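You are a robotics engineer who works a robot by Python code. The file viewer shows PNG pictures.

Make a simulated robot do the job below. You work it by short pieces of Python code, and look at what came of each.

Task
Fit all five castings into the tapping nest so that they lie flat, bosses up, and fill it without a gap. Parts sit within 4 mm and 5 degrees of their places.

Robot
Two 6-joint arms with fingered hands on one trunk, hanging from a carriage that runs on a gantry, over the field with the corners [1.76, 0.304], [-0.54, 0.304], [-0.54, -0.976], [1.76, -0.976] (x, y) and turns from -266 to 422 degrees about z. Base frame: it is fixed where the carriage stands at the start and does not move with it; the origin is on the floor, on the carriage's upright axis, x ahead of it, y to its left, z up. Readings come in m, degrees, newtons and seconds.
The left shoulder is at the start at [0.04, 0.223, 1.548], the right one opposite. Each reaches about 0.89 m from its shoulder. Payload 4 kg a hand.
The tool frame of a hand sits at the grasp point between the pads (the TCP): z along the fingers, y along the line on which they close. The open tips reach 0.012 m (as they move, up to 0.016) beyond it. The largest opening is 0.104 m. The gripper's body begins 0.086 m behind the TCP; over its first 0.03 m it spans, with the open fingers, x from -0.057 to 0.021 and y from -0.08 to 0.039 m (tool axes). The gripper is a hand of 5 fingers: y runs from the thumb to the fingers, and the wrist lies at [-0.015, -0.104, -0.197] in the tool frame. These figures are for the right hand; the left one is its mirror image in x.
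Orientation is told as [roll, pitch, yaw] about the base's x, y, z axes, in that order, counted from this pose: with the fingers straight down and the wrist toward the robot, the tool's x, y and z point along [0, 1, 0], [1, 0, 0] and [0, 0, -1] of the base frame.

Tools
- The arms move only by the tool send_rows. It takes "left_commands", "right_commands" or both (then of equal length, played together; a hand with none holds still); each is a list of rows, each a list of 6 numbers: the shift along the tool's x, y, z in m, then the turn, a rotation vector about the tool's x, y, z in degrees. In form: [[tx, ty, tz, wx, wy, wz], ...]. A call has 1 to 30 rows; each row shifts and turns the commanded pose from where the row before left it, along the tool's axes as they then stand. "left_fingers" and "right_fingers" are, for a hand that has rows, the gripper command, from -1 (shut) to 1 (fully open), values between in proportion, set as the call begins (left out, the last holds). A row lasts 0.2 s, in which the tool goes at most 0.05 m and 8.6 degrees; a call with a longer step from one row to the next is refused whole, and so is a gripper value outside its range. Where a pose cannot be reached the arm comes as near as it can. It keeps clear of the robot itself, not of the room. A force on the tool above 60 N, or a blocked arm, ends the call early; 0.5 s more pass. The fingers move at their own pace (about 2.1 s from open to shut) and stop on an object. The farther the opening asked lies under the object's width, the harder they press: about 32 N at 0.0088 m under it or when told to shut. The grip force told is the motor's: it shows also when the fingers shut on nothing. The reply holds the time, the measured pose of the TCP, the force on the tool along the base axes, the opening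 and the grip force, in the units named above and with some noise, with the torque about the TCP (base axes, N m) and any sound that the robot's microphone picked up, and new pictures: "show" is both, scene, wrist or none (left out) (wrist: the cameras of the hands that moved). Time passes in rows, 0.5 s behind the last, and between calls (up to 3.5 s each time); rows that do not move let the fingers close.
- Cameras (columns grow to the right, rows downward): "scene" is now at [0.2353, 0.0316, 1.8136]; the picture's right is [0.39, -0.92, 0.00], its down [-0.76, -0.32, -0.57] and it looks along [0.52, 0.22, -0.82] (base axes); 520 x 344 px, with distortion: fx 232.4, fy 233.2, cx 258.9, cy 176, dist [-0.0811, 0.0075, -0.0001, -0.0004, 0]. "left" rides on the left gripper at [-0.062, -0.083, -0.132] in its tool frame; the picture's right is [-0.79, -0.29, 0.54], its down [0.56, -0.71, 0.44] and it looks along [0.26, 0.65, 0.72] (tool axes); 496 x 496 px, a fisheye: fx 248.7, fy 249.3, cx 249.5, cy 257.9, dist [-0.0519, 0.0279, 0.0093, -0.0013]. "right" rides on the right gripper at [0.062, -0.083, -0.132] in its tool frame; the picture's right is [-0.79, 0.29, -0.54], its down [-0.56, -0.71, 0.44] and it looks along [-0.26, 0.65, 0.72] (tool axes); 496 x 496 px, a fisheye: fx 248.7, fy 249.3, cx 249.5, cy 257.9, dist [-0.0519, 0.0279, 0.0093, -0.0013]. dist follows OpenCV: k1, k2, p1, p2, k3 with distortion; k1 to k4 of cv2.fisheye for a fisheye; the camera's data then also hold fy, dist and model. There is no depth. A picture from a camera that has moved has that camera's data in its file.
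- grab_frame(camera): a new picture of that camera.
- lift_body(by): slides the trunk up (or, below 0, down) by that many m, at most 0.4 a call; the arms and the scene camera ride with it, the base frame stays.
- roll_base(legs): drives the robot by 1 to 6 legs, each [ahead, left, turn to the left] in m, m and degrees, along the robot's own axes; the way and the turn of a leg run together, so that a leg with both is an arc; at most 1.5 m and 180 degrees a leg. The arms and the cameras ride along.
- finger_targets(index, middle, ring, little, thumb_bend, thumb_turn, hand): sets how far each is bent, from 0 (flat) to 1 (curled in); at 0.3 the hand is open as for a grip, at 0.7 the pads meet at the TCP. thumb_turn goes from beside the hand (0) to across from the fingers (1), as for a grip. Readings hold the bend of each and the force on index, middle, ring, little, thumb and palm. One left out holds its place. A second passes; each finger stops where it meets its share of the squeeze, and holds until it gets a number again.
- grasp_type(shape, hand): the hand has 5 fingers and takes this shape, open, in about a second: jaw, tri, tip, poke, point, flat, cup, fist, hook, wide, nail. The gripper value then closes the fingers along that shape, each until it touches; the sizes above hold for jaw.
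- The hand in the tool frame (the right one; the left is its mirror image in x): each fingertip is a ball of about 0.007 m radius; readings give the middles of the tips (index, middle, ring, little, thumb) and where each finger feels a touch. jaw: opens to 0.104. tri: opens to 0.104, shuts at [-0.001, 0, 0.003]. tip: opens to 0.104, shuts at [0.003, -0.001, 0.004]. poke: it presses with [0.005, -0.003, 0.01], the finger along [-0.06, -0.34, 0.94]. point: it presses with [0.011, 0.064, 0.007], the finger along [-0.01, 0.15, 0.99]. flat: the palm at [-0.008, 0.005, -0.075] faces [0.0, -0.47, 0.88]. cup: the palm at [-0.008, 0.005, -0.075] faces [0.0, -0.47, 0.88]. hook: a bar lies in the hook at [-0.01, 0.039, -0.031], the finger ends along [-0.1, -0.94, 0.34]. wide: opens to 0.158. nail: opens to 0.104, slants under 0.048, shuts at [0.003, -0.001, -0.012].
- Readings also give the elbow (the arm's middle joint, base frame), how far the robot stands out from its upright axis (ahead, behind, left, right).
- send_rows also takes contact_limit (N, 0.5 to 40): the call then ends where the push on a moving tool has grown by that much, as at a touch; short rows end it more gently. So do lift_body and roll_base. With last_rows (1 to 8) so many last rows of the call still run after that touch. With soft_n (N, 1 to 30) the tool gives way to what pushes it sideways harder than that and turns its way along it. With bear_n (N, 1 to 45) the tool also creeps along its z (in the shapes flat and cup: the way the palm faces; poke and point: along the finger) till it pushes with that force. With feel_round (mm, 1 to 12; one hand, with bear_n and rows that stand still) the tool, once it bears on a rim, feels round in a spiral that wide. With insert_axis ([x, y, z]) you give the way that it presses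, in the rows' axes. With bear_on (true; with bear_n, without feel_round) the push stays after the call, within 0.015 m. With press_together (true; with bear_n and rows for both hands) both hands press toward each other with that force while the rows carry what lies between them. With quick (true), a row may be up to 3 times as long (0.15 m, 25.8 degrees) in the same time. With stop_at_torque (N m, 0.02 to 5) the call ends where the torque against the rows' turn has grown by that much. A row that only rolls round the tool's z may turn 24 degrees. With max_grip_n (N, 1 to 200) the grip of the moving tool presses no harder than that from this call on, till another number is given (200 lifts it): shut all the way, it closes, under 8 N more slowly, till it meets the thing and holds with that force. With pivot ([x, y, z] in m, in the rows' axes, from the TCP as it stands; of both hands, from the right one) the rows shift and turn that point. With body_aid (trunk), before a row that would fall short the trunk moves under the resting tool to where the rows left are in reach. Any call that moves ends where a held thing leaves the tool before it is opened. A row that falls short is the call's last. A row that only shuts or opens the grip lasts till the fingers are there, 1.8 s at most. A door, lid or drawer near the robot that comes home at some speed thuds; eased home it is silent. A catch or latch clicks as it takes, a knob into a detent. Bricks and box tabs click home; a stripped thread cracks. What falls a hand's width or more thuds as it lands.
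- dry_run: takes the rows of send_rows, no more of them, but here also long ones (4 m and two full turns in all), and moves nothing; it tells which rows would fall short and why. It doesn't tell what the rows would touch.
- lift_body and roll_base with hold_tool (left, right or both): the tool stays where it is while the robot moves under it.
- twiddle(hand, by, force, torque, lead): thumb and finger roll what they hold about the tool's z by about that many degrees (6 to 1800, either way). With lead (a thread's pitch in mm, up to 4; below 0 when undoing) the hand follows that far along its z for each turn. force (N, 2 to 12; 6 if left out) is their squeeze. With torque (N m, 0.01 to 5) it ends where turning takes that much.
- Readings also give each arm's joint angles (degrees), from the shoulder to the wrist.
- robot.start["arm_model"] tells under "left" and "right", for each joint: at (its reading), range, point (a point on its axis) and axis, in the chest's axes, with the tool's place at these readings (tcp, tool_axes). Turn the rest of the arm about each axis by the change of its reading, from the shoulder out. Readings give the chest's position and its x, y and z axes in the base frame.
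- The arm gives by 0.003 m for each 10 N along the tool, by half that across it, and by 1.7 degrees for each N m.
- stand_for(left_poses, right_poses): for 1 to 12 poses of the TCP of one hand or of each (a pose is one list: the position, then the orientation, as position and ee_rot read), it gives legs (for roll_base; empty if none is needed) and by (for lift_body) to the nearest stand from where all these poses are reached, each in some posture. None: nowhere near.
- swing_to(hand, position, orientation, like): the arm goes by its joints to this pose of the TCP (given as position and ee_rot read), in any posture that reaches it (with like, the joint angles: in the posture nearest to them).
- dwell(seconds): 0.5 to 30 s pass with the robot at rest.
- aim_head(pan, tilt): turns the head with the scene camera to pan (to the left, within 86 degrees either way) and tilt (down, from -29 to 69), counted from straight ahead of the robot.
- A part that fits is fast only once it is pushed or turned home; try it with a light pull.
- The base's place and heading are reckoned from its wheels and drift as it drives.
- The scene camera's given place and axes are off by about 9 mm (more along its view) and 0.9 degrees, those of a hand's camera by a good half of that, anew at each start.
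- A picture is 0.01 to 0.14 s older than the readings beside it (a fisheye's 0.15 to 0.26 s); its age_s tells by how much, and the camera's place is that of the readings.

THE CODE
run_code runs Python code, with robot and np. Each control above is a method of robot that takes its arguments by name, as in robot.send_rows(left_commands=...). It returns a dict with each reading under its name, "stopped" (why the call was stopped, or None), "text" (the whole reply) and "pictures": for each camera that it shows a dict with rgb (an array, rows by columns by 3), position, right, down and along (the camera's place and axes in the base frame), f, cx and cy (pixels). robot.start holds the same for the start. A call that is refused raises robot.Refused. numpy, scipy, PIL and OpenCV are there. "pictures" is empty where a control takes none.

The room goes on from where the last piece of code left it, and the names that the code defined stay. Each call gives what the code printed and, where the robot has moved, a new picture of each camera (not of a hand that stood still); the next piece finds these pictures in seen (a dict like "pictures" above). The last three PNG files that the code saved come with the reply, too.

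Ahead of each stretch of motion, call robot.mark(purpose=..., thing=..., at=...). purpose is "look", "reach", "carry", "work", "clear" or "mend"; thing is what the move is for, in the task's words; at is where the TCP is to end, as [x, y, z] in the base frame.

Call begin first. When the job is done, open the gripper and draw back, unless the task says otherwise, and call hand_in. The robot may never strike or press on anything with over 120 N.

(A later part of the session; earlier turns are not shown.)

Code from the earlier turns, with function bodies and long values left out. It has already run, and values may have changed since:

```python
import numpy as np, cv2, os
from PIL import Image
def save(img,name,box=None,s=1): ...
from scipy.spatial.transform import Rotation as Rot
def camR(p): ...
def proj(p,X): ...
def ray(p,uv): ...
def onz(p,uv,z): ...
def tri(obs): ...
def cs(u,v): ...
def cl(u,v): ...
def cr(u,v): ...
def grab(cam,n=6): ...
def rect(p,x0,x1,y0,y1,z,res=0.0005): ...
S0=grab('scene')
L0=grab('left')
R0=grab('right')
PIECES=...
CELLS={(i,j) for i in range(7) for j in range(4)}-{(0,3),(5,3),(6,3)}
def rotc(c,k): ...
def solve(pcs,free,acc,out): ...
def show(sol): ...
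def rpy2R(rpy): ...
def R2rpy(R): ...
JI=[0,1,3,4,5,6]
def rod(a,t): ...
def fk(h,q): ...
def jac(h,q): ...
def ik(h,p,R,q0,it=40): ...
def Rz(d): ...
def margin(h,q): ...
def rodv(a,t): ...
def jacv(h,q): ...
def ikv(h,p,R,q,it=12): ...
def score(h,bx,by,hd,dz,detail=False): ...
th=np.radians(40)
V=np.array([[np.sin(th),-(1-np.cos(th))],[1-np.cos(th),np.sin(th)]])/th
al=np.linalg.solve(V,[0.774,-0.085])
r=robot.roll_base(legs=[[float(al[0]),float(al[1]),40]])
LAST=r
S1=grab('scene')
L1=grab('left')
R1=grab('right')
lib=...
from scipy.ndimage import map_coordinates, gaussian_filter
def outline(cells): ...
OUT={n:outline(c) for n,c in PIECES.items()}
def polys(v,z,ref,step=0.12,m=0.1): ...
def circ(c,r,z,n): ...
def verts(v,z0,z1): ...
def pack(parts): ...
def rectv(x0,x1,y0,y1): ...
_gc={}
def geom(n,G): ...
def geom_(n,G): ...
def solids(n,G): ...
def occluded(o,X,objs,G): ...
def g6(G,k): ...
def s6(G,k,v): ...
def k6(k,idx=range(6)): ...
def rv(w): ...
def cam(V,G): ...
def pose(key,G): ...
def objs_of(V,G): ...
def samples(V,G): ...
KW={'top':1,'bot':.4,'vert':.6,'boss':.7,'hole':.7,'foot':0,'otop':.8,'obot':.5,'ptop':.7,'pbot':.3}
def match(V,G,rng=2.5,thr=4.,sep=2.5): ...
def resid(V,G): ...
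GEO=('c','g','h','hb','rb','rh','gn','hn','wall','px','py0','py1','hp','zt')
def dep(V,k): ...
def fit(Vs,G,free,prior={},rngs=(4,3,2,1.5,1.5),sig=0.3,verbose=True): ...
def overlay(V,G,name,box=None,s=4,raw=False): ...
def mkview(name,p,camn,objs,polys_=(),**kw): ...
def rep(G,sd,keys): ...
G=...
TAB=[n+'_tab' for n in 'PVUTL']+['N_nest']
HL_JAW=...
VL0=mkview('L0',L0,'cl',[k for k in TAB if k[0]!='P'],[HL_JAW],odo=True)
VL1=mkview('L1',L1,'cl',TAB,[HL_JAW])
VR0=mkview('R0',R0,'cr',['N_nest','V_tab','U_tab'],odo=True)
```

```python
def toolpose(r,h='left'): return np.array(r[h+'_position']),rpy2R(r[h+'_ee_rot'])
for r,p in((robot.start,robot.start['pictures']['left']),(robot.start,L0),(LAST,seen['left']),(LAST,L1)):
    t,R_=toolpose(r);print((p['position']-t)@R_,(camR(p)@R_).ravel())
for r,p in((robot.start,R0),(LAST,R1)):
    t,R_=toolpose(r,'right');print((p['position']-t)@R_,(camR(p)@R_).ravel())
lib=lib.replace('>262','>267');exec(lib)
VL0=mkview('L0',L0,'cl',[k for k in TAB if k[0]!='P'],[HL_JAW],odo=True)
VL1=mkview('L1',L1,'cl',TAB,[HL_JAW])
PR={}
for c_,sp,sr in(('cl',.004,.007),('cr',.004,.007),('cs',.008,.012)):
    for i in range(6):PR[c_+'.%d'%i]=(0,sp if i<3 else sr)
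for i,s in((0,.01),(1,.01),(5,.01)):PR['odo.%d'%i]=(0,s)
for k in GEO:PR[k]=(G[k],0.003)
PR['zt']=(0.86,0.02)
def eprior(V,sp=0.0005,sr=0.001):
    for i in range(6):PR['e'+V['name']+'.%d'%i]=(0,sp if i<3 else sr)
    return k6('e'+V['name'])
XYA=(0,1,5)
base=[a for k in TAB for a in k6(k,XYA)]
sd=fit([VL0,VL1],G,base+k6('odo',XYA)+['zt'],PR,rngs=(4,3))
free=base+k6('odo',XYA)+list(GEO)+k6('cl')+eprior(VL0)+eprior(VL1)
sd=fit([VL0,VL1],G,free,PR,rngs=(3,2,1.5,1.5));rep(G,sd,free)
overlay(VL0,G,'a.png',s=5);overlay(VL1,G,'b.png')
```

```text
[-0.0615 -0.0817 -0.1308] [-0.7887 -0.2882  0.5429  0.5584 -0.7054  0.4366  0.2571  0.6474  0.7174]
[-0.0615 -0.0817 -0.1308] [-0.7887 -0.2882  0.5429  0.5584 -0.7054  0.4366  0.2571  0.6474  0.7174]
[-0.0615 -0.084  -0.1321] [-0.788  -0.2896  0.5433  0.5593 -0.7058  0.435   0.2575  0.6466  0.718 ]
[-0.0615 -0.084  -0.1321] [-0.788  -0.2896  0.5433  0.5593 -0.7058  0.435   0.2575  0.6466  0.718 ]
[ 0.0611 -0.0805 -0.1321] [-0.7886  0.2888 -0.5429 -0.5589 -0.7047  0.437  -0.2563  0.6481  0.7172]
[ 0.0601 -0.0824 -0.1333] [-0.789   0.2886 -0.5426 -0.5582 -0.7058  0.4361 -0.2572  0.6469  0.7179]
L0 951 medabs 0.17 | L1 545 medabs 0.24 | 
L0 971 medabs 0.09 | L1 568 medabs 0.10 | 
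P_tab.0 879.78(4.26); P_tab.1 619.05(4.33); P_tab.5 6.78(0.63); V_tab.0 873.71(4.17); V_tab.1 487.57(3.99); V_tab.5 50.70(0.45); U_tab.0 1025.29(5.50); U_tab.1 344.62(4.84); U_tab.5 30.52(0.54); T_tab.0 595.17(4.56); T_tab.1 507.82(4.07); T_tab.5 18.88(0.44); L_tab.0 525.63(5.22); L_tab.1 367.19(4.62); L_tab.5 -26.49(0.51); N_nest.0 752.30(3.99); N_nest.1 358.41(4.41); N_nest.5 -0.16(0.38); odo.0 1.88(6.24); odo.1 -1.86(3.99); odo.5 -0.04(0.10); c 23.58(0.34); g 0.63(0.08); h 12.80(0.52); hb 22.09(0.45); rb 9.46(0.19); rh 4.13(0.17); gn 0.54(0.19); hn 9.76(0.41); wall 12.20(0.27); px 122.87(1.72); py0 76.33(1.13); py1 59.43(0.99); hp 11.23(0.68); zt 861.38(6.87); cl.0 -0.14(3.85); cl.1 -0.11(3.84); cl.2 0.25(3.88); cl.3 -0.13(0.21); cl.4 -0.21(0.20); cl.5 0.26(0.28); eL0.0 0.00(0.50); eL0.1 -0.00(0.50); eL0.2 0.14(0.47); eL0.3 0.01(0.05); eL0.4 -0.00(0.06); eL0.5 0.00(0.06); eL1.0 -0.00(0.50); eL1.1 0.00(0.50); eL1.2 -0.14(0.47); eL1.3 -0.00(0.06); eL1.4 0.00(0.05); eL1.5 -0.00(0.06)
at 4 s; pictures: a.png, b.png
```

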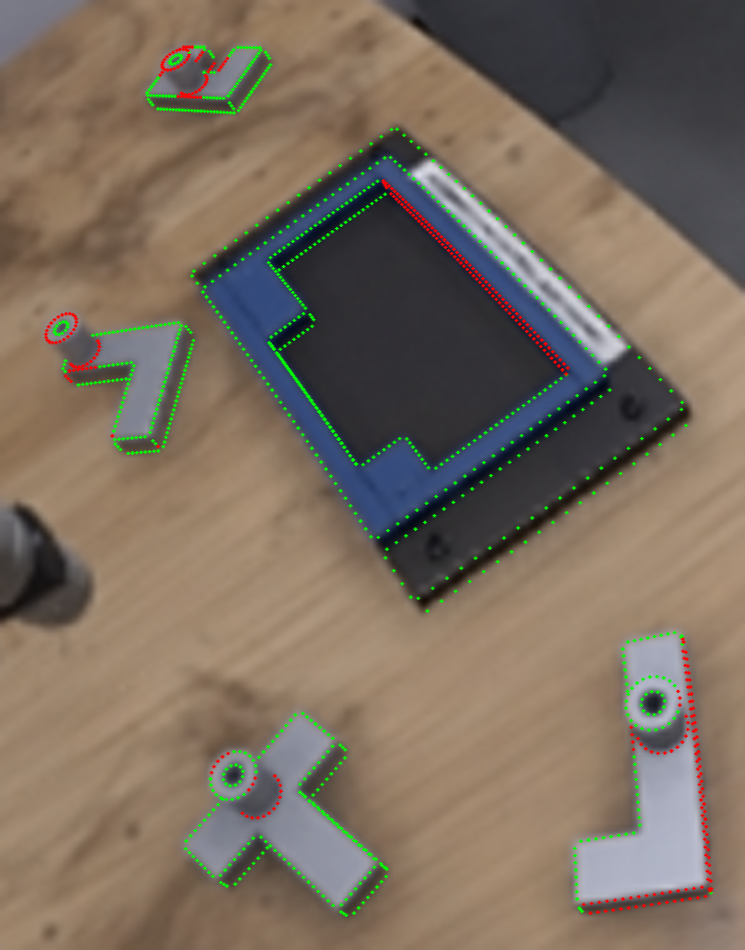

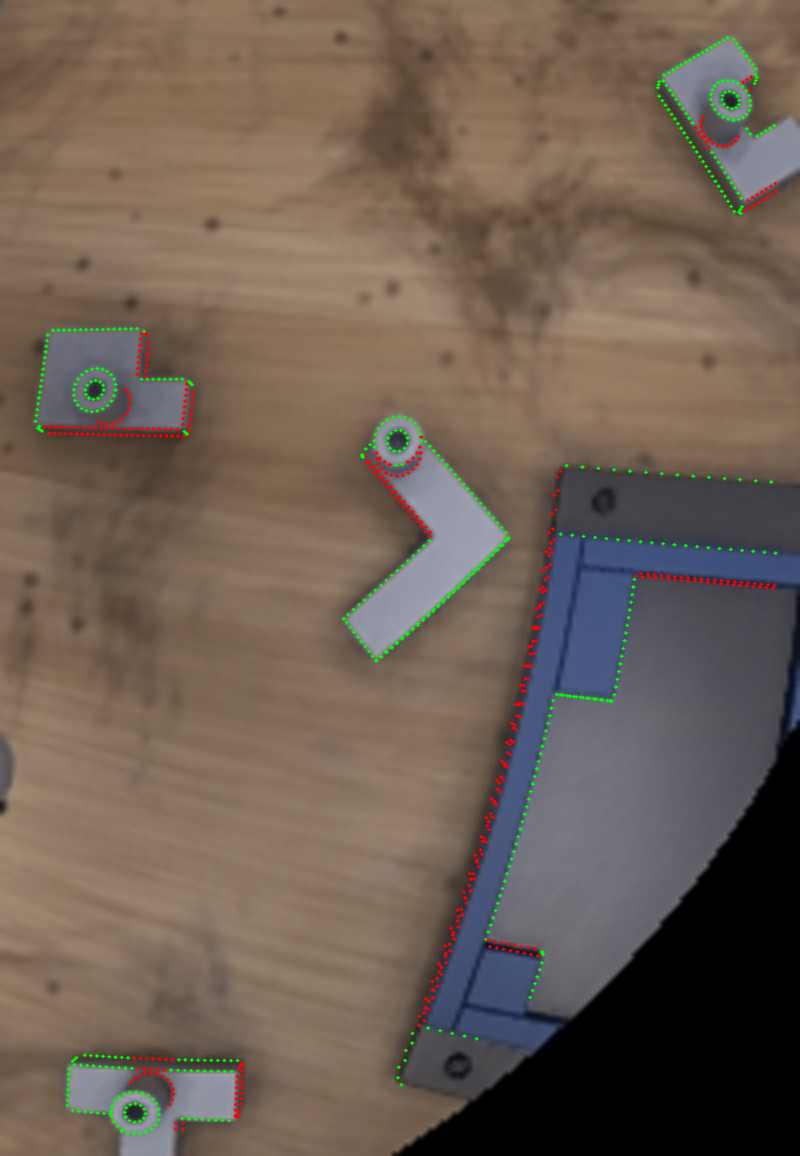

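```python
for dz in(-0.6,-0.62,-0.65):
    print(dz)
    for k,v in score('left',0.789,-0.076,41,dz,detail=True).items():print(k,v)
def slerpR(Ra,Rb,s): return rv(Rot.from_matrix(Rb@Ra.T).as_rotvec()*s)@Ra
def rows_from(p0,R0_,poses):
    rows=[];p,R=np.array(p0,float),R0_
    for p1,R1 in poses:
        rows.append([float(a) for a in np.r_[R.T@(p1-p),np.degrees(Rot.from_matrix(R.T@R1).as_rotvec())]]);p,R=np.array(p1,float),R1
    return rows
def ease(n,a=0.25):
    t=(np.arange(400)+.5)/400;v=np.minimum(1,np.minimum(t,1-t)/a);s=np.r_[0,np.cumsum(v)]/v.sum()
    return np.interp(np.arange(1,n+1)/n,np.linspace(0,1,401),s)
def curve(ctrl,rpy0,rpy1,n=None,vmax=0.04,wmax=7.5,rs=(0,1)):
    from math import comb
    ctrl=np.array(ctrl,float);m=len(ctrl)-1;t=np.linspace(0,1,300)
    B=sum(comb(m,i)*(t**i*(1-t)**(m-i))[:,None]*ctrl[i] for i in range(m+1))
    s=np.r_[0,np.cumsum(np.linalg.norm(np.diff(B,axis=0),axis=1))];Ltot=s[-1];s=s/max(Ltot,1e-9)
    rpy0=np.array(rpy0,float);rpy1=np.array(rpy1,float)
    f=np.clip((s-rs[0])/(rs[1]-rs[0]),0,1);ang=np.linalg.norm(rpy1-rpy0)
    cost=np.r_[0,np.cumsum(np.maximum(np.diff(s)*Ltot/vmax,np.diff(f)*ang/wmax))]
    if n is None:n=int(np.ceil(cost[-1]/0.85))+1
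    u=np.interp(ease(n,0.15)*cost[-1],cost,np.arange(300))
    return [(np.array([np.interp(a,np.arange(300),B[:,i]) for i in range(3)]),rpy2R(rpy0+(rpy1-rpy0)*np.interp(a,np.arange(300),f))) for a in u]
def check(h,poses,r,dzc=0):
    cp=np.array(r['chest position'])+[0,0,dzc];Rc=np.array(r['chest axes']).T;q=np.radians(np.array(r[h+'_joint angles'])[JI]);o=[]
    for p,R in poses:
        q2,ok=ik(h,Rc.T@(p-cp),Rc.T@R,q);o.append((ok,)+margin(h,q2)+(np.degrees(np.abs(q2-q).max()),));q=q2
    o=np.array(o,float);print(h,'n',len(poses),'ok',o[:,0].all(),'min margin %.1f sv %.3f maxstep %.1f'%(o[:,1].min(),o[:,2].min(),o[:,3].max()),'end q',np.round(np.degrees(q)))
pr=np.array(LAST['right_position'])
for d in([0.1,-0.15,0.08],[0.05,-0.15,0.1],[0.0,-0.15,0.1],[0.08,-0.12,0.06]):
    check('right',curve([pr,pr+d],[0,0,41],[0,0,41],8),LAST)
# fingertip overlay
def tips_overlay(V,r,name,box,s=5):
    q=cam(V,G);t,R_=toolpose(r);im=cv2.resize(V['p']['rgb'][box[1]:box[3],box[0]:box[2]],None,fx=s,fy=s,interpolation=cv2.INTER_CUBIC).copy()
    for f in r['left_fingertips']:
        X=t+R_@np.array(f);v=X-q['position'];v/=np.linalg.norm(v);a=np.cross(v,[0,0,1]);a/=np.linalg.norm(a);b=np.cross(v,a)
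        for an in np.arange(0,6.28,.2):
            u=(proj(q,X+0.007*(a*np.cos(an)+b*np.sin(an)))-box[:2]+.5)*s-.5;cv2.circle(im,(int(u[0]),int(u[1])),1,(0,255,0),-1)
    Image.fromarray(im).save(name)
tips_overlay(VL1,LAST,'a.png',(160,210,320,430))
```

```text
-0.6
L (np.float64(-20.0), np.float64(-139.0), -152, [])
T (np.float64(17.5), np.float64(111.0), -110, [81.0, 91.0, 101.0, 111.0, 121.0, 131.0, 141.0, 151.0, 161.0])
V (np.float64(26.2), np.float64(-39.0), 40, [-69.0, -59.0, -49.0, -39.0, -29.0, -19.0, -9.0, 1.0, 11.0, 21.0, 31.0, 41.0, 51.0, 61.0, 71.0, 81.0, 91.0, 101.0, 111.0, 121.0])
U (np.float64(15.9), np.float64(-49.0), 145, [-69.0, -59.0, -49.0, -39.0, -29.0, -19.0, -9.0, 1.0, 11.0])
P (np.float64(23.4), np.float64(111.0), -5, [41.0, 51.0, 61.0, 71.0, 81.0, 91.0, 101.0, 111.0, 121.0])
-0.62
L (np.float64(-20.0), np.float64(-139.0), -152, [])
T (np.float64(22.5), np.float64(101.0), -110, [71.0, 81.0, 91.0, 101.0, 111.0, 121.0, 131.0, 141.0, 151.0, 161.0, 171.0, 181.0])
V (np.float64(29.8), np.float64(-29.0), 40, [-49.0, -39.0, -29.0, -19.0, -9.0, 1.0, 11.0, 21.0, 31.0, 41.0, 51.0, 61.0, 71.0, 81.0, 91.0, 101.0, 111.0, 121.0])
U (np.float64(16.6), np.float64(-49.0), 145, [-69.0, -59.0, -49.0, -39.0, -29.0, -19.0, -9.0, 1.0, 11.0, 21.0])
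P (np.float64(19.8), np.float64(91.0), -5, [31.0, 41.0, 51.0, 61.0, 71.0, 81.0, 91.0, 101.0, 111.0])
-0.65
L (np.float64(-20.0), np.float64(-139.0), -152, [])
T (np.float64(26.5), np.float64(101.0), -110, [71.0, 81.0, 91.0, 101.0, 111.0, 121.0, 131.0, 141.0, 151.0, 161.0, 171.0, 181.0, 191.0, 201.0])
V (np.float64(32.6), np.float64(-9.0), 40, [-39.0, -29.0, -19.0, -9.0, 1.0, 11.0, 21.0, 31.0, 41.0, 51.0, 61.0, 71.0, 81.0, 91.0, 101.0, 111.0, 121.0, 131.0])
U (np.float64(19.5), np.float64(-59.0), 145, [-69.0, -59.0, -49.0, -39.0, -29.0, -19.0, -9.0, 1.0, 11.0, 21.0])
P (np.float64(8.7), np.float64(51.0), -5, [51.0, 61.0])
right n 8 ok False min margin 0.0 sv 0.067 maxstep 8.7 end q [  19.    3.   83.  164.   63. -172.]
right n 8 ok False min margin 0.0 sv 0.069 maxstep 10.8 end q [  13.   -2.   94.  164.   69. -172.]
right n 8 ok False min margin 0.0 sv 0.070 maxstep 12.0 end q [   7.   -8.  100.  164.   70. -172.]
right n 8 ok False min margin 0.0 sv 0.065 maxstep 7.2 end q [  20.   -2.   76.  164.   59. -172.]
at 4 s; pictures: a.png
```

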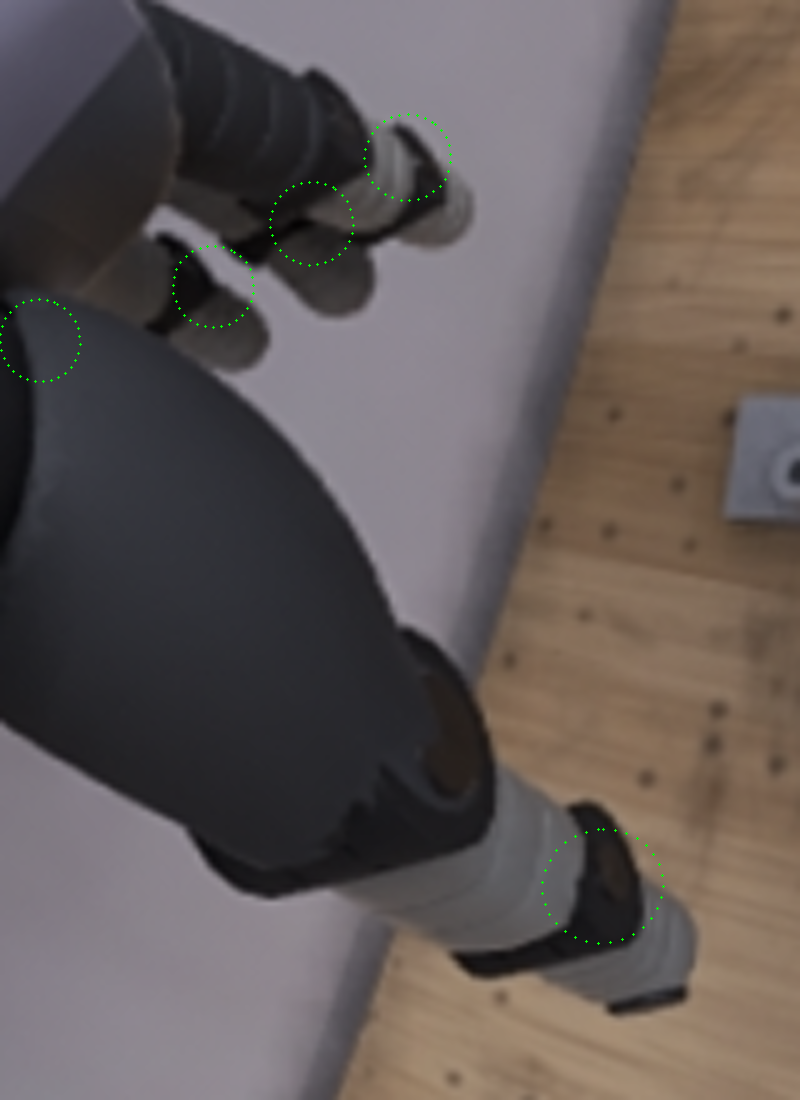

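```python
cp=np.array(LAST['chest position']);Rc=np.array(LAST['chest axes']).T
qr=np.radians(np.array(LAST['right_joint angles'])[JI])
for qt in([33.5,0,55,150,45,-150],[33,3,60,145,50,-150],[30,5,65,145,55,-150]):
    p,R_,_,_=fk('right',np.radians(qt));print(cp+Rc@p,R2rpy(Rc@R_))
def natq(p,yaw,dzc):
    c=cp+[0,0,dzc];q=np.radians([0,15,95,25,-60,-10]);pl=Rc.T@(np.array(p)-c)
    q,ok=ik('left',pl,Rc.T@rpy2R([0,0,41]),q,100)
    for y in np.linspace(41,yaw,20):q,ok=ik('left',pl,Rc.T@rpy2R([0,0,y]),q)
    return ok,np.round(np.degrees(q)),np.round(margin('left',q),3)
for dzc in(0,-0.03,-0.05):
    print(dzc)
    for y in(130,150,170):
        for z in(0.89,0.95):print(' L',y,z,natq([0.526,0.367,z],y,dzc),natq([0.73,0.394,z],y-153,dzc))
    for y in(50,70,90):print(' P',y,natq([0.88,0.619,0.89],y,dzc))
```

```text
[1.4637 0.2111 1.0409] [ -8.028  -13.3212  22.2359]
[1.5042 0.1622 1.0676] [-15.1942 -16.1475  19.6768]
[1.5055 0.1232 1.0658] [-17.4462 -14.9823  16.4348]
0
 L 130 0.89 (True, array([-43.,  21.,  88., -26., -55., 119.]), array([23.453,  0.097])) (True, array([-19.,  34.,  85.,  75., -58., -87.]), array([47.375,  0.084]))
 L 130 0.95 (True, array([-51.,  26., 103., -21., -63., 120.]), array([15.455,  0.108])) (True, array([-26.,  42.,  99.,  78., -55., -75.]), array([39.844,  0.083]))
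 L 150 0.89 (True, array([-37.,  20.,  89., -18., -69., 128.]), array([28.507,  0.116])) (True, array([-25.,  33.,  90.,  70., -43., -67.]), array([41.101,  0.069]))
 L 150 0.95 (True, array([-45.,  25., 104., -13., -78., 129.]), array([21.247,  0.107])) (True, array([-33.,  41., 104.,  68., -41., -53.]), array([33.38 ,  0.067]))
 L 170 0.89 (True, array([-32.,  21.,  88.,  -7., -81., 139.]), array([33.033,  0.12 ])) (True, array([-29.,  28.,  94.,  53., -32., -40.]), array([36.714,  0.062]))
 L 170 0.95 (True, array([-39.,  27., 103.,  -2., -90., 142.]), array([24.522,  0.099])) (True, array([-36.,  35., 107.,  46., -32., -24.]), array([29.502,  0.069]))
 P 50 (True, array([ 20.,  18.,  43.,  25., -28., -10.]), array([40.55,  0.05]))
 P 70 (True, array([ 20.,  14.,  39.,  -8., -26.,  34.]), array([36.777,  0.054]))
 P 90 (True, array([ 23.,  11.,  32., -30., -33.,  69.]), array([30.406,  0.046]))
-0.03
 L 130 0.89 (True, array([-47.,  23.,  96., -23., -59., 119.]), array([19.469,  0.103])) (True, array([-22.,  38.,  92.,  76., -57., -81.]), array([43.545,  0.085]))
 L 130 0.95 (True, array([-55.,  31., 110., -18., -67., 122.]), array([11.199,  0.098])) (True, array([-30.,  48., 105.,  80., -52., -70.]), array([36.007,  0.077]))
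 L 150 0.89 (True, array([-41.,  22.,  96., -15., -74., 128.]), array([24.857,  0.115])) (True, array([-29.,  37.,  97.,  69., -42., -60.]), array([37.239,  0.069]))
 L 150 0.95 (True, array([-49.,  29., 110., -10., -82., 131.]), array([17.493,  0.091])) (True, array([-37.,  47., 110.,  67., -38., -46.]), array([29.229,  0.064]))
 L 170 0.89 (True, array([-36.,  23.,  96.,  -5., -86., 140.]), array([28.852,  0.112])) (True, array([-33.,  31., 101.,  49., -32., -32.]), array([33.1  ,  0.065]))
 L 170 0.95 (True, array([-43.,  31., 110.,   2., -94., 144.]), array([20.624,  0.083])) (True, array([-40.,  40., 112.,  42., -31., -16.]), array([25.697,  0.071]))
 P 50 (True, array([ 15.,  19.,  55.,  22., -35.,  -4.]), array([41.867,  0.069]))
 P 70 (True, array([ 15.,  15.,  52.,  -5., -35.,  32.]), array([37.878,  0.075]))
 P 90 (True, array([ 18.,  12.,  47., -23., -42.,  62.]), array([34.802,  0.072]))
-0.05
 L 130 0.89 (True, array([-49.,  25., 101., -22., -62., 119.]), array([16.807,  0.107])) (True, array([-25.,  41.,  97.,  77., -56., -77.]), array([41.078,  0.084]))
 L 130 0.95 (True, array([-58.,  34., 114., -16., -70., 124.]), array([8.061, 0.084])) (True, array([-33.,  53., 109.,  82., -49., -67.]), array([33.181,  0.071]))
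 L 150 0.89 (True, array([-44.,  24., 101., -13., -77., 128.]), array([22.455,  0.11 ])) (True, array([-31.,  40., 102.,  68., -41., -56.]), array([34.682,  0.068]))
 L 150 0.95 (True, array([-51.,  33., 115.,  -7., -85., 133.]), array([14.767,  0.079])) (True, array([-40.,  52., 114.,  67., -35., -41.]), array([26.051,  0.06 ]))
 L 170 0.89 (True, array([-38.,  25., 100.,  -3., -89., 141.]), array([25.924,  0.104])) (True, array([-35.,  34., 105.,  47., -32., -27.]), array([30.712,  0.068]))
 L 170 0.95 (True, array([-46.,  34., 114.,   5., -97., 147.]), array([18.395,  0.071])) (True, array([-43.,  44., 116.,  39., -30.,  -9.]), array([22.874,  0.072]))
 P 50 (True, array([ 13.,  20.,  61.,  21., -39.,  -1.]), array([42.825,  0.078]))
 P 70 (True, array([ 13.,  16.,  59.,  -3., -40.,  32.]), array([38.661,  0.085]))
 P 90 (True, array([ 16.,  12.,  54., -21., -46.,  59.]), array([35.299,  0.084]))
at 4 s; pictures: none, as the robot has not moved
```

```python
LOG=[]
def brief(r):
    print({k:r.get(k) for k in('stopped','t','left_position','left_ee_rot','left_contact_force','left_ft_torque','left_width','left_gripper_force','left_finger forces','left_fingertips','left_joint angles','chest position','robot x, y, heading')})
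    extra=[l for l in r['text'].split('\n') if not l.startswith(('left_','right_','t:','trunk','robot x','stands','chest','head'))]
    if extra:print(extra)
def wv(w): return w/0.052-1
robot.mark(purpose='reach',thing='P-shaped casting',at=[0.880,0.619,0.945])
r=robot.grasp_type(shape='tri',hand='left');brief(r);LOG.append(r)
p0,R0_=toolpose(r);rp=r['left_ee_rot']
tgt=np.array([0.880,0.619,0.945])
poses=curve([p0,tgt+[0,0,0.08],tgt],rp,[0,0,60],vmax=0.035)
check('left',poses,r)
qt=np.radians([33.5,-2,52,151,45,-153]);pr_,Rr_,_,_=fk('right',qr)
rposes=[fk('right',qr+(qt-qr)*s)[:2] for s in ease(len(poses))]
rrows=rows_from(pr_,Rr_,rposes);print(np.array(rrows))
r=robot.send_rows(left_commands=rows_from(p0,R0_,poses),right_commands=rrows,left_fingers=wv(0.046));brief(r);LOG.append(r);LAST=r
CMD=poses[-1]
print(r['right_position'],r['right_ee_rot'])
L2=grab('left');save(L2['rgb'],'a.png',None,2)
```

```text
{'stopped': None, 't': 5.3, 'left_position': [0.8106, 0.5662, 1.147], 'left_ee_rot': [0.0, 0.0, 41.1], 'left_contact_force': [-0.2, -0.2, -0.7], 'left_ft_torque': [0.0, -0.01, 0.0], 'left_width': 0.1039, 'left_gripper_force': 0.0, 'left_finger forces': [0.1, 0.0, 0.0, 0.0, 0.0, 0.1], 'left_fingertips': [[-0.0109, 0.0583, 0.0033], [0.0097, 0.0599, 0.0037], [0.0265, -0.0073, -0.0505], [0.0422, -0.0096, -0.0558], [0.0001, -0.0587, 0.0018]], 'left_joint angles': [-16.7, 56.8, 0.0, 114.5, 38.3, -53.2, 25.7], 'chest position': [0.7884, -0.0749, 1.5489], 'robot x, y, heading': [0.7892, -0.0762, 41.0]}
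left n 9 ok True min margin 31.4 sv 0.064 maxstep 8.9 end q [ 12.  18.  62.   8. -40.  16.]
[[-0.0071  0.0027 -0.0003 -0.2233 -0.3248  0.5547]
 [-0.0212  0.0079 -0.0012 -0.6866 -0.9744  1.6575]
 [-0.0312  0.012  -0.0021 -1.0625 -1.4409  2.4334]
 [-0.0313  0.0126 -0.0024 -1.1352 -1.4588  2.4445]
 [-0.0309  0.0132 -0.0026 -1.194  -1.4543  2.4202]
 [-0.0305  0.0137 -0.0028 -1.2534 -1.4478  2.3948]
 [-0.0297  0.014  -0.0029 -1.2945 -1.4192  2.3356]
 [-0.0198  0.0099 -0.002  -0.9083 -0.9535  1.5639]
 [-0.0065  0.0034 -0.0006 -0.3088 -0.3167  0.5186]]
{'stopped': None, 't': 7.8, 'left_position': [0.8829, 0.6194, 0.9419], 'left_ee_rot': [0.0, 0.0, 60.0], 'left_contact_force': [0.1, -0.1, -0.2], 'left_ft_torque': [0.03, 0.02, 0.0], 'left_width': 0.0444, 'left_gripper_force': 0.1, 'left_finger forces': [0.0, 0.0, 0.0, 0.0, 0.0, 0.0], 'left_fingertips': [[-0.0079, 0.0306, 0.0034], [0.0103, 0.0298, 0.0045], [0.0257, -0.0074, -0.0557], [0.0418, -0.0086, -0.0616], [0.0005, -0.031, 0.0023]], 'left_joint angles': [13.0, 17.6, 0.0, 60.9, 8.0, -39.1, 15.7], 'chest position': [0.7884, -0.0749, 1.5489], 'robot x, y, heading': [0.7892, -0.0762, 41.0]}
["left joints allow a turn about the tool's z of: [60.0, -80.0]", "right joints allow a turn about the tool's z of: [30.0, -10.0]"]
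[1.4333, 0.2233, 1.0201] [-8.6, -9.4, 25.5]
at 8 s; pictures: scene, right, left, a.png
```

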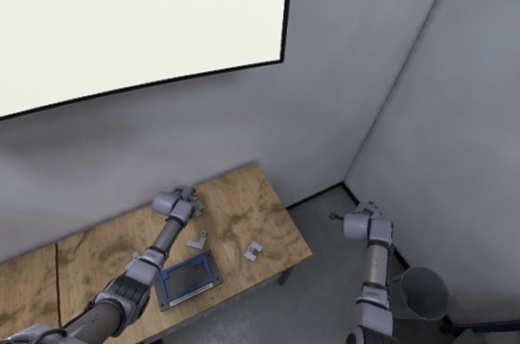

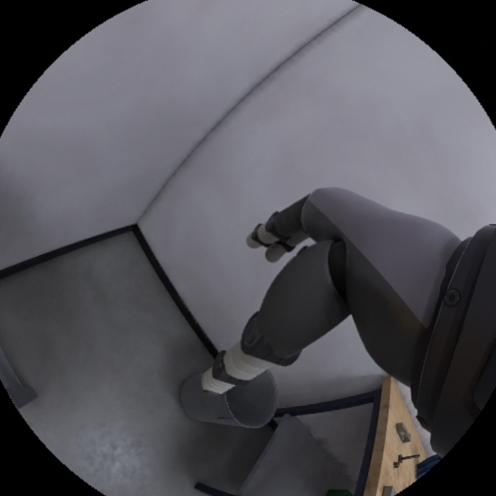

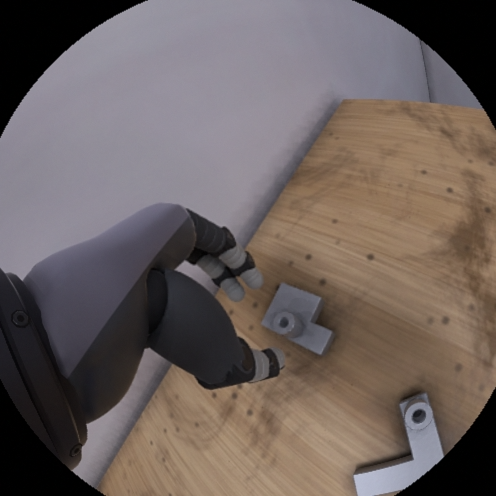

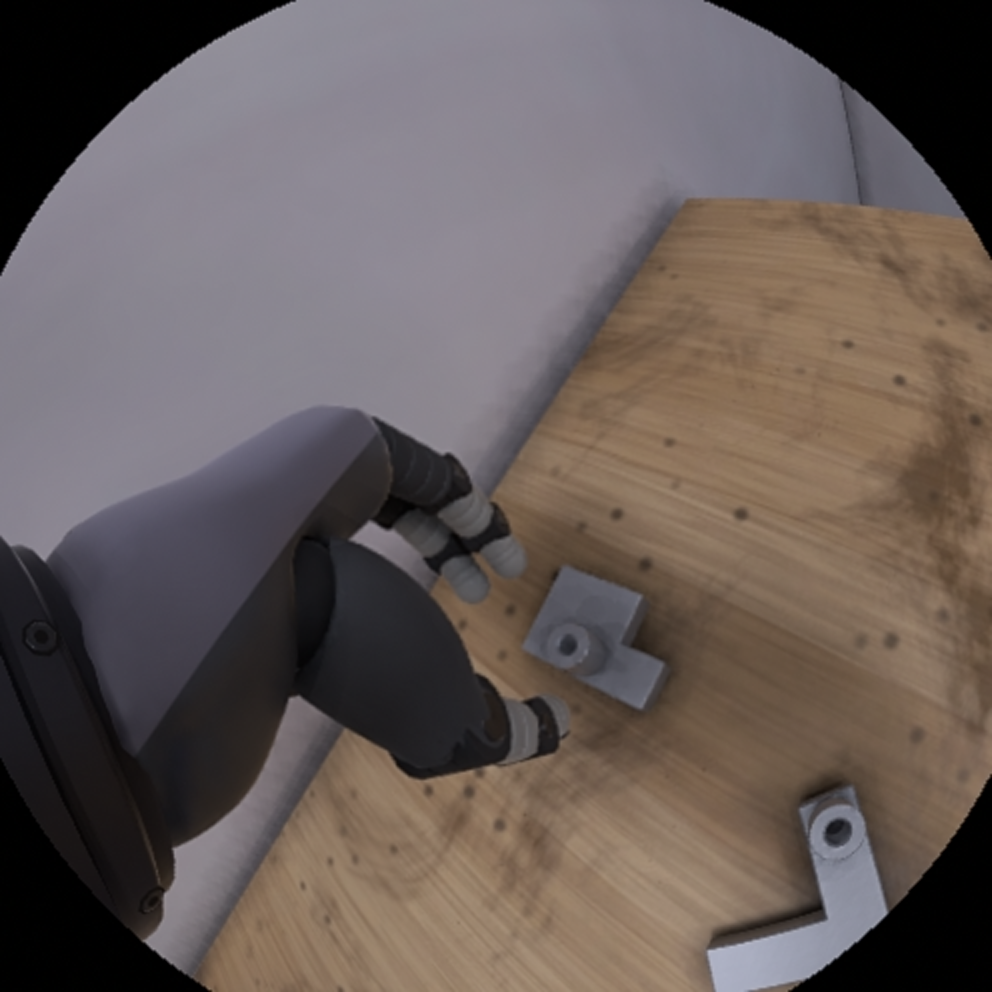

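```python
MOUNT_R=camR(L0)@rpy2R([0,0,0]);u_,_,vt_=np.linalg.svd(MOUNT_R);MOUNT_R=u_@vt_
MOUNT_T=np.array([-0.0617,-0.0828,-0.1318])
def cmp(r,p=None):
    t,R_=toolpose(r);cp=np.array(r['chest position']);Rc=np.array(r['chest axes']).T
    pf,Rf,_,_=fk('left',np.radians(np.array(r['left_joint angles'])[JI]))
    s='read %s fk-read %s %s'%(t,np.round((cp+Rc@pf-t)*1e3,1),np.round(R2rpy(Rc@Rf)-r['left_ee_rot'],2))
    if p is not None:
        Rt=camR(p).T@MOUNT_R;s+=' cam-read %s %s'%(np.round((p['position']-Rt@MOUNT_T-t)*1e3,1),np.round(R2rpy(Rt)-r['left_ee_rot'],2))
    print(s)
cmp(robot.start,L0);cmp(LOG[0],L1);cmp(LAST,L2)
HL_TRI=[(0,268),(25,268),(150,198),(195,202),(240,235),(267,278),(262,292),(243,305),(222,300),(245,340),(285,345),(290,368),(265,383),(205,395),(150,355),(125,400),(92,430),(80,496),(0,496)]
VL2=mkview('L2',L2,'cl',['P_tab','V_tab'],[HL_TRI])
for V in(VL0,VL1):eprior(V,0.0007,0.001)
e2=eprior(VL2,0.0007,0.001)
PR2=dict(PR)
for i in range(6):PR2['eL2.%d'%i]=(0,0.005 if i<3 else 0.001)
sd=fit([VL2],G,e2,PR2,rngs=(8,6,4,3,2));rep(G,sd,e2)
overlay(VL2,G,'a.png',s=4)
free=free+e2
sd=fit([VL0,VL1,VL2],G,free,PR,rngs=(2,1.5,1.5));rep(G,sd,free)
overlay(VL2,G,'b.png',s=4)
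tips_overlay(VL2,LAST,'c.png',(180,220,350,400),6)
```

```text
read [0.4384 0.4686 1.1474] fk-read [-1.7 -0.3 -1.2] [-0.01  0.08  0.02] cam-read [ 1.1  0.2 -1. ] [-0.  0. -0.]
read [0.8106 0.5662 1.147 ] fk-read [ 0.4 -0.7  0. ] [-0.1   0.03 -0.  ] cam-read [ 0.1 -0.   0.5] [ 0.06  0.08 -0.04]
read [0.8829 0.6194 0.9419] fk-read [-1.  -0.4  0.4] [ 0.06  0.04 -0.02] cam-read [-0.1 -1.   1.6] [ 0.05  0.09 -0.05]
L2 224 medabs 0.23 | 
eL2.0 -4.62(0.21); eL2.1 1.23(0.22); eL2.2 1.36(0.18); eL2.3 -0.03(0.05); eL2.4 -0.01(0.06); eL2.5 0.07(0.04)
L0 972 medabs 0.09 | L1 566 medabs 0.10 | L2 223 medabs 0.16 | 
P_tab.0 884.47(2.71); P_tab.1 624.43(2.74); P_tab.5 6.09(0.39); V_tab.0 877.87(2.90); V_tab.1 492.26(2.90); V_tab.5 50.63(0.38); U_tab.0 1030.58(3.58); U_tab.1 347.33(3.54); U_tab.5 30.29(0.53); T_tab.0 597.40(2.80); T_tab.1 513.52(2.93); T_tab.5 18.64(0.42); L_tab.0 526.99(3.28); L_tab.1 372.13(3.29); L_tab.5 -26.61(0.49); N_nest.0 755.12(3.21); N_nest.1 362.48(3.03); N_nest.5 -0.37(0.36); odo.0 -3.42(2.79); odo.1 2.28(3.06); odo.5 -0.08(0.10); c 23.81(0.12); g 0.66(0.06); h 13.06(0.43); hb 21.96(0.28); rb 9.57(0.10); rh 4.31(0.12); gn 0.42(0.18); hn 9.85(0.39); wall 12.17(0.19); px 123.75(0.60); py0 77.00(0.53); py1 59.93(0.62); hp 11.70(0.63); zt 858.23(4.22); cl.0 -4.18(3.16); cl.1 -2.13(3.12); cl.2 4.35(3.44); cl.3 0.00(0.19); cl.4 -0.00(0.17); cl.5 0.29(0.27); eL0.0 -0.02(0.70); eL0.1 0.01(0.70); eL0.2 0.26(0.62); eL0.3 0.02(0.05); eL0.4 -0.01(0.05); eL0.5 -0.00(0.06); eL1.0 0.65(0.64); eL1.1 -0.11(0.64); eL1.2 -0.07(0.59); eL1.3 -0.00(0.05); eL1.4 -0.02(0.05); eL1.5 -0.02(0.05); eL2.0 -0.63(0.65); eL2.1 0.10(0.65); eL2.2 -0.18(0.67); eL2.3 -0.02(0.05); eL2.4 0.01(0.06); eL2.5 0.02(0.05)
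at 8 s; pictures: a.png, b.png, c.png
```

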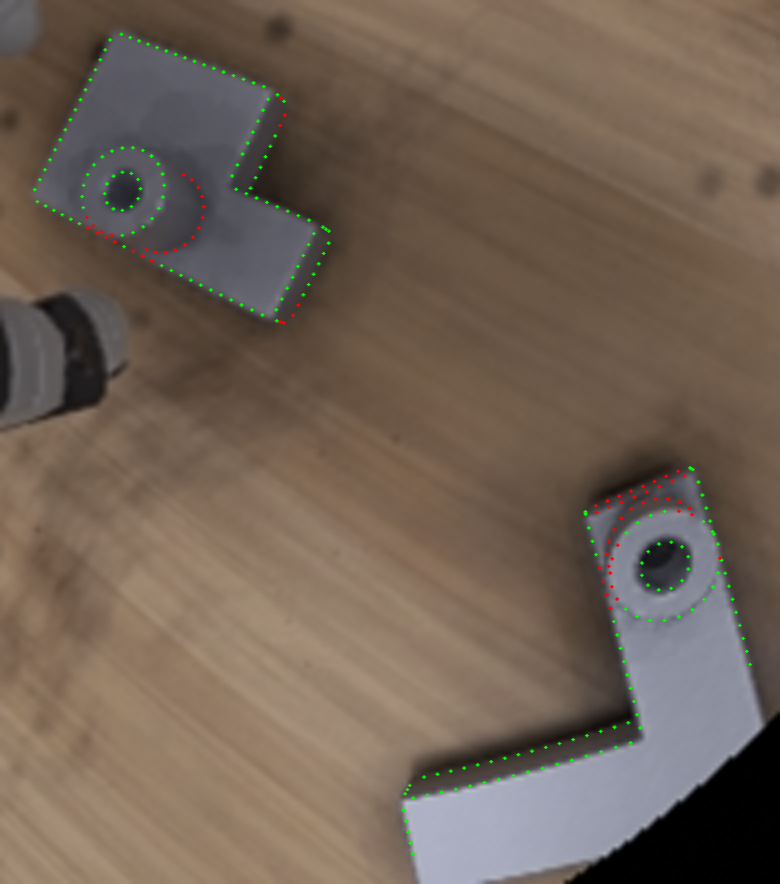

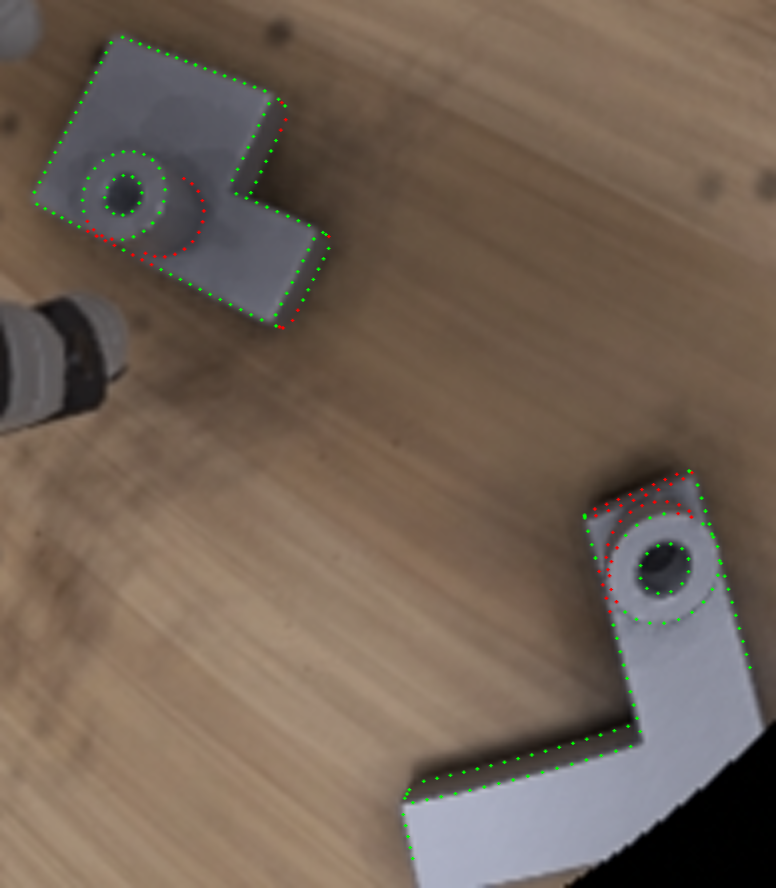

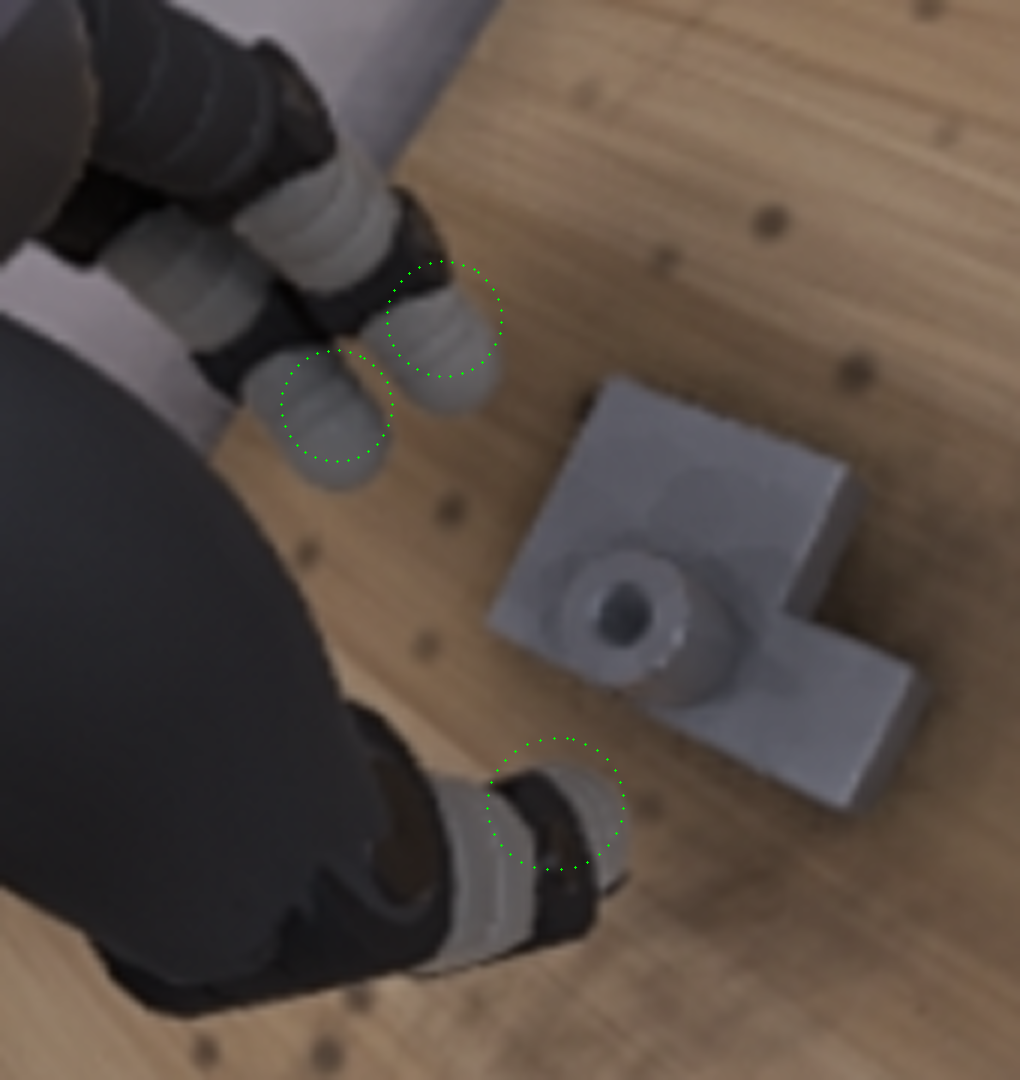

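```python
lib=lib.replace("sig=0.3,verbose=True):","sig=0.3,verbose=True,extra=None):").replace("""            for i,k in enumerate(free):
                if k in prior""","""            if extra is not None:
                r=extra(G);J=np.zeros((len(r),len(free)))
                for i,k in enumerate(free):
                    G2=dict(G);G2[k]+=1e-6;J[:,i]=(extra(G2)-r)/1e-6
                A+=J.T@J;b-=J.T@r
            for i,k in enumerate(free):
                if k in prior""");exec(lib)
def cb(u,v,box,s): return np.array([box[0]+(u+.5)/s-.5,box[1]+(v+.5)/s-.5])
TIPS=[(LAST['left_fingertips'][0],cb(449,362,(180,220),6),1.2),(LAST['left_fingertips'][1],cb(340,438,(180,220),6),1.2),(LAST['left_fingertips'][4],cb(567,826,(180,220),6),2),
([-0.0109,0.0583,0.0033],cb(436,208,(160,210),5),1.2),([0.0097,0.0599,0.0037],cb(333,276,(160,210),5),1.2),([0.0301,0.0589,0.0005],cb(229,332,(160,210),5),1.2),([0.0001,-0.0587,0.0018],cb(640,948,(160,210),5),2)]
def toolcam(G):
    p=dict(L0);p.update(position=MOUNT_T,right=MOUNT_R[0],down=MOUNT_R[1],along=MOUNT_R[2]);return cam(dict(p=p,cam='cl',name='_none'),G)
def tipres(G):
    q=toolcam(G);return np.concatenate([(proj(q,np.array(X))-uv)/s for X,uv,s in TIPS])
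sd=fit([VL0,VL1,VL2],G,free,PR,rngs=(2,1.5,1.5),extra=tipres);rep(G,sd,free);print(tipres(G).reshape(-1,2))
def tool_of(V,G):
    q=cam(V,G);tc=toolcam(G);R_=camR(q).T@camR(tc);return q['position']-R_@tc['position'],R_
t,R_=tool_of(VL2,G);print(t,R2rpy(R_))
```

```text
L0 969 medabs 0.09 | L1 569 medabs 0.10 | L2 221 medabs 0.16 | 
P_tab.0 887.34(0.74); P_tab.1 624.44(1.35); P_tab.5 6.00(0.35); V_tab.0 880.55(1.00); V_tab.1 492.11(1.29); V_tab.5 50.57(0.33); U_tab.0 1033.12(1.94); U_tab.1 346.79(1.76); U_tab.5 30.19(0.49); T_tab.0 599.72(1.35); T_tab.1 513.74(1.80); T_tab.5 18.57(0.38); L_tab.0 528.98(1.96); L_tab.1 372.24(2.17); L_tab.5 -26.73(0.46); N_nest.0 757.44(1.54); N_nest.1 362.29(1.53); N_nest.5 -0.45(0.30); odo.0 -2.99(2.43); odo.1 4.69(2.45); odo.5 -0.07(0.10); c 23.85(0.11); g 0.67(0.06); h 13.07(0.43); hb 21.95(0.28); rb 9.56(0.10); rh 4.31(0.12); gn 0.40(0.18); hn 9.86(0.39); wall 12.16(0.19); px 123.91(0.56); py0 77.08(0.52); py1 59.91(0.60); hp 11.63(0.63); zt 861.85(1.89); cl.0 -4.93(0.57); cl.1 -6.21(0.71); cl.2 1.79(1.67); cl.3 0.06(0.16); cl.4 -0.00(0.15); cl.5 0.37(0.23); eL0.0 -0.01(0.70); eL0.1 0.02(0.70); eL0.2 0.24(0.62); eL0.3 0.02(0.05); eL0.4 -0.00(0.05); eL0.5 -0.00(0.06); eL1.0 0.60(0.60); eL1.1 0.23(0.58); eL1.2 0.02(0.57); eL1.3 0.01(0.05); eL1.4 -0.02(0.05); eL1.5 -0.01(0.05); eL2.0 -0.59(0.60); eL2.1 -0.25(0.58); eL2.2 -0.26(0.66); eL2.3 -0.03(0.05); eL2.4 0.01(0.06); eL2.5 0.02(0.05)
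[[-0.3413 -0.8165]
 [-0.0727  0.4806]
 [-0.8844  1.2004]
 [-0.3402 -0.4169]
 [ 0.4644 -0.8338]
 [ 1.064   0.3611]
 [ 0.1041 -0.0634]]
[0.8822 0.6181 0.9432] [ 0.0442  0.1243 59.9708]
at 8 s; pictures: none, as the robot has not moved
```

```python
def send(poses,p0,R0_,**kw):
    global LAST
    r=robot.send_rows(left_commands=rows_from(p0,R0_,poses),**kw);brief(r);LOG.append(r);LAST=r;return r
def still(n=1,**kw):
    global LAST
    r=robot.send_rows(left_commands=[[0]*6]*n,**kw);brief(r);LOG.append(r);LAST=r;return r
BOSS_T=np.array([0.001,0.001,0]);ZG=0.028
def grasp_pos(n,yaw):
    R_,t=pose(n+'_tab',G);return t+[0,0,ZG]-rpy2R([0,0,yaw])@BOSS_T
t,R_=tool_of(VL2,G);tg=grasp_pos('P',60);print(tg)
robot.mark(purpose='reach',thing='P-shaped casting',at=tg.tolist())
poses=curve([t,[tg[0],tg[1],t[2]-0.015],tg],R2rpy(R_),[0,0,60],n=4)
r=send(poses,t,R_)
L3=grab('left');cmp(r,L3)
VL3=mkview('L3',L3,'cl',['P_tab'],[HL_TRI]);e3=eprior(VL3,0.0007,0.001)
sd=fit([VL3],G,e3,PR,rngs=(4,3,2,1.5));rep(G,sd,e3)
t,R_=tool_of(VL3,G);print(t,R2rpy(R_),'boss in tool',(pose('P_tab',G)[1]-t)@R_)
overlay(VL3,G,'a.png',box=[190,240,350,400],s=6)
```

```text
[0.8877 0.6231 0.8899]
{'stopped': None, 't': 9.1, 'left_position': [0.8876, 0.625, 0.8909], 'left_ee_rot': [-0.1, 0.0, 60.0], 'left_contact_force': [0.5, -0.1, 0.2], 'left_ft_torque': [-0.01, 0.01, -0.01], 'left_width': 0.0442, 'left_gripper_force': 0.2, 'left_finger forces': [0.1, 0.0, 0.1, 0.0, 0.1, 0.0], 'left_fingertips': [[-0.0079, 0.0306, 0.0034], [0.0103, 0.0298, 0.0045], [0.0257, -0.0074, -0.0557], [0.0418, -0.0086, -0.0616], [0.0005, -0.031, 0.0023]], 'left_joint angles': [21.8, 15.3, 0.0, 38.5, 8.4, -25.3, 11.3], 'chest position': [0.7884, -0.0749, 1.5489], 'robot x, y, heading': [0.7892, -0.0762, 41.0]}
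["left joints allow a turn about the tool's z of: [0.0, -50.0]"]
read [0.8876 0.625  0.8909] fk-read [-1.3  0.6  0.4] [ 0.14 -0.01  0.03] cam-read [0.  0.  0.2] [0.11 0.13 0.09]
L3 111 medabs 0.21 | 
eL3.0 -0.71(0.18); eL3.1 -0.68(0.26); eL3.2 0.46(0.37); eL3.3 -0.01(0.06); eL3.4 0.01(0.06); eL3.5 0.01(0.06)
[0.8869 0.6243 0.8916] [ 0.0185  0.1399 60.0945] boss in tool [-0.0003  0.0004  0.0297]
at 9 s; pictures: scene, left, a.png
```

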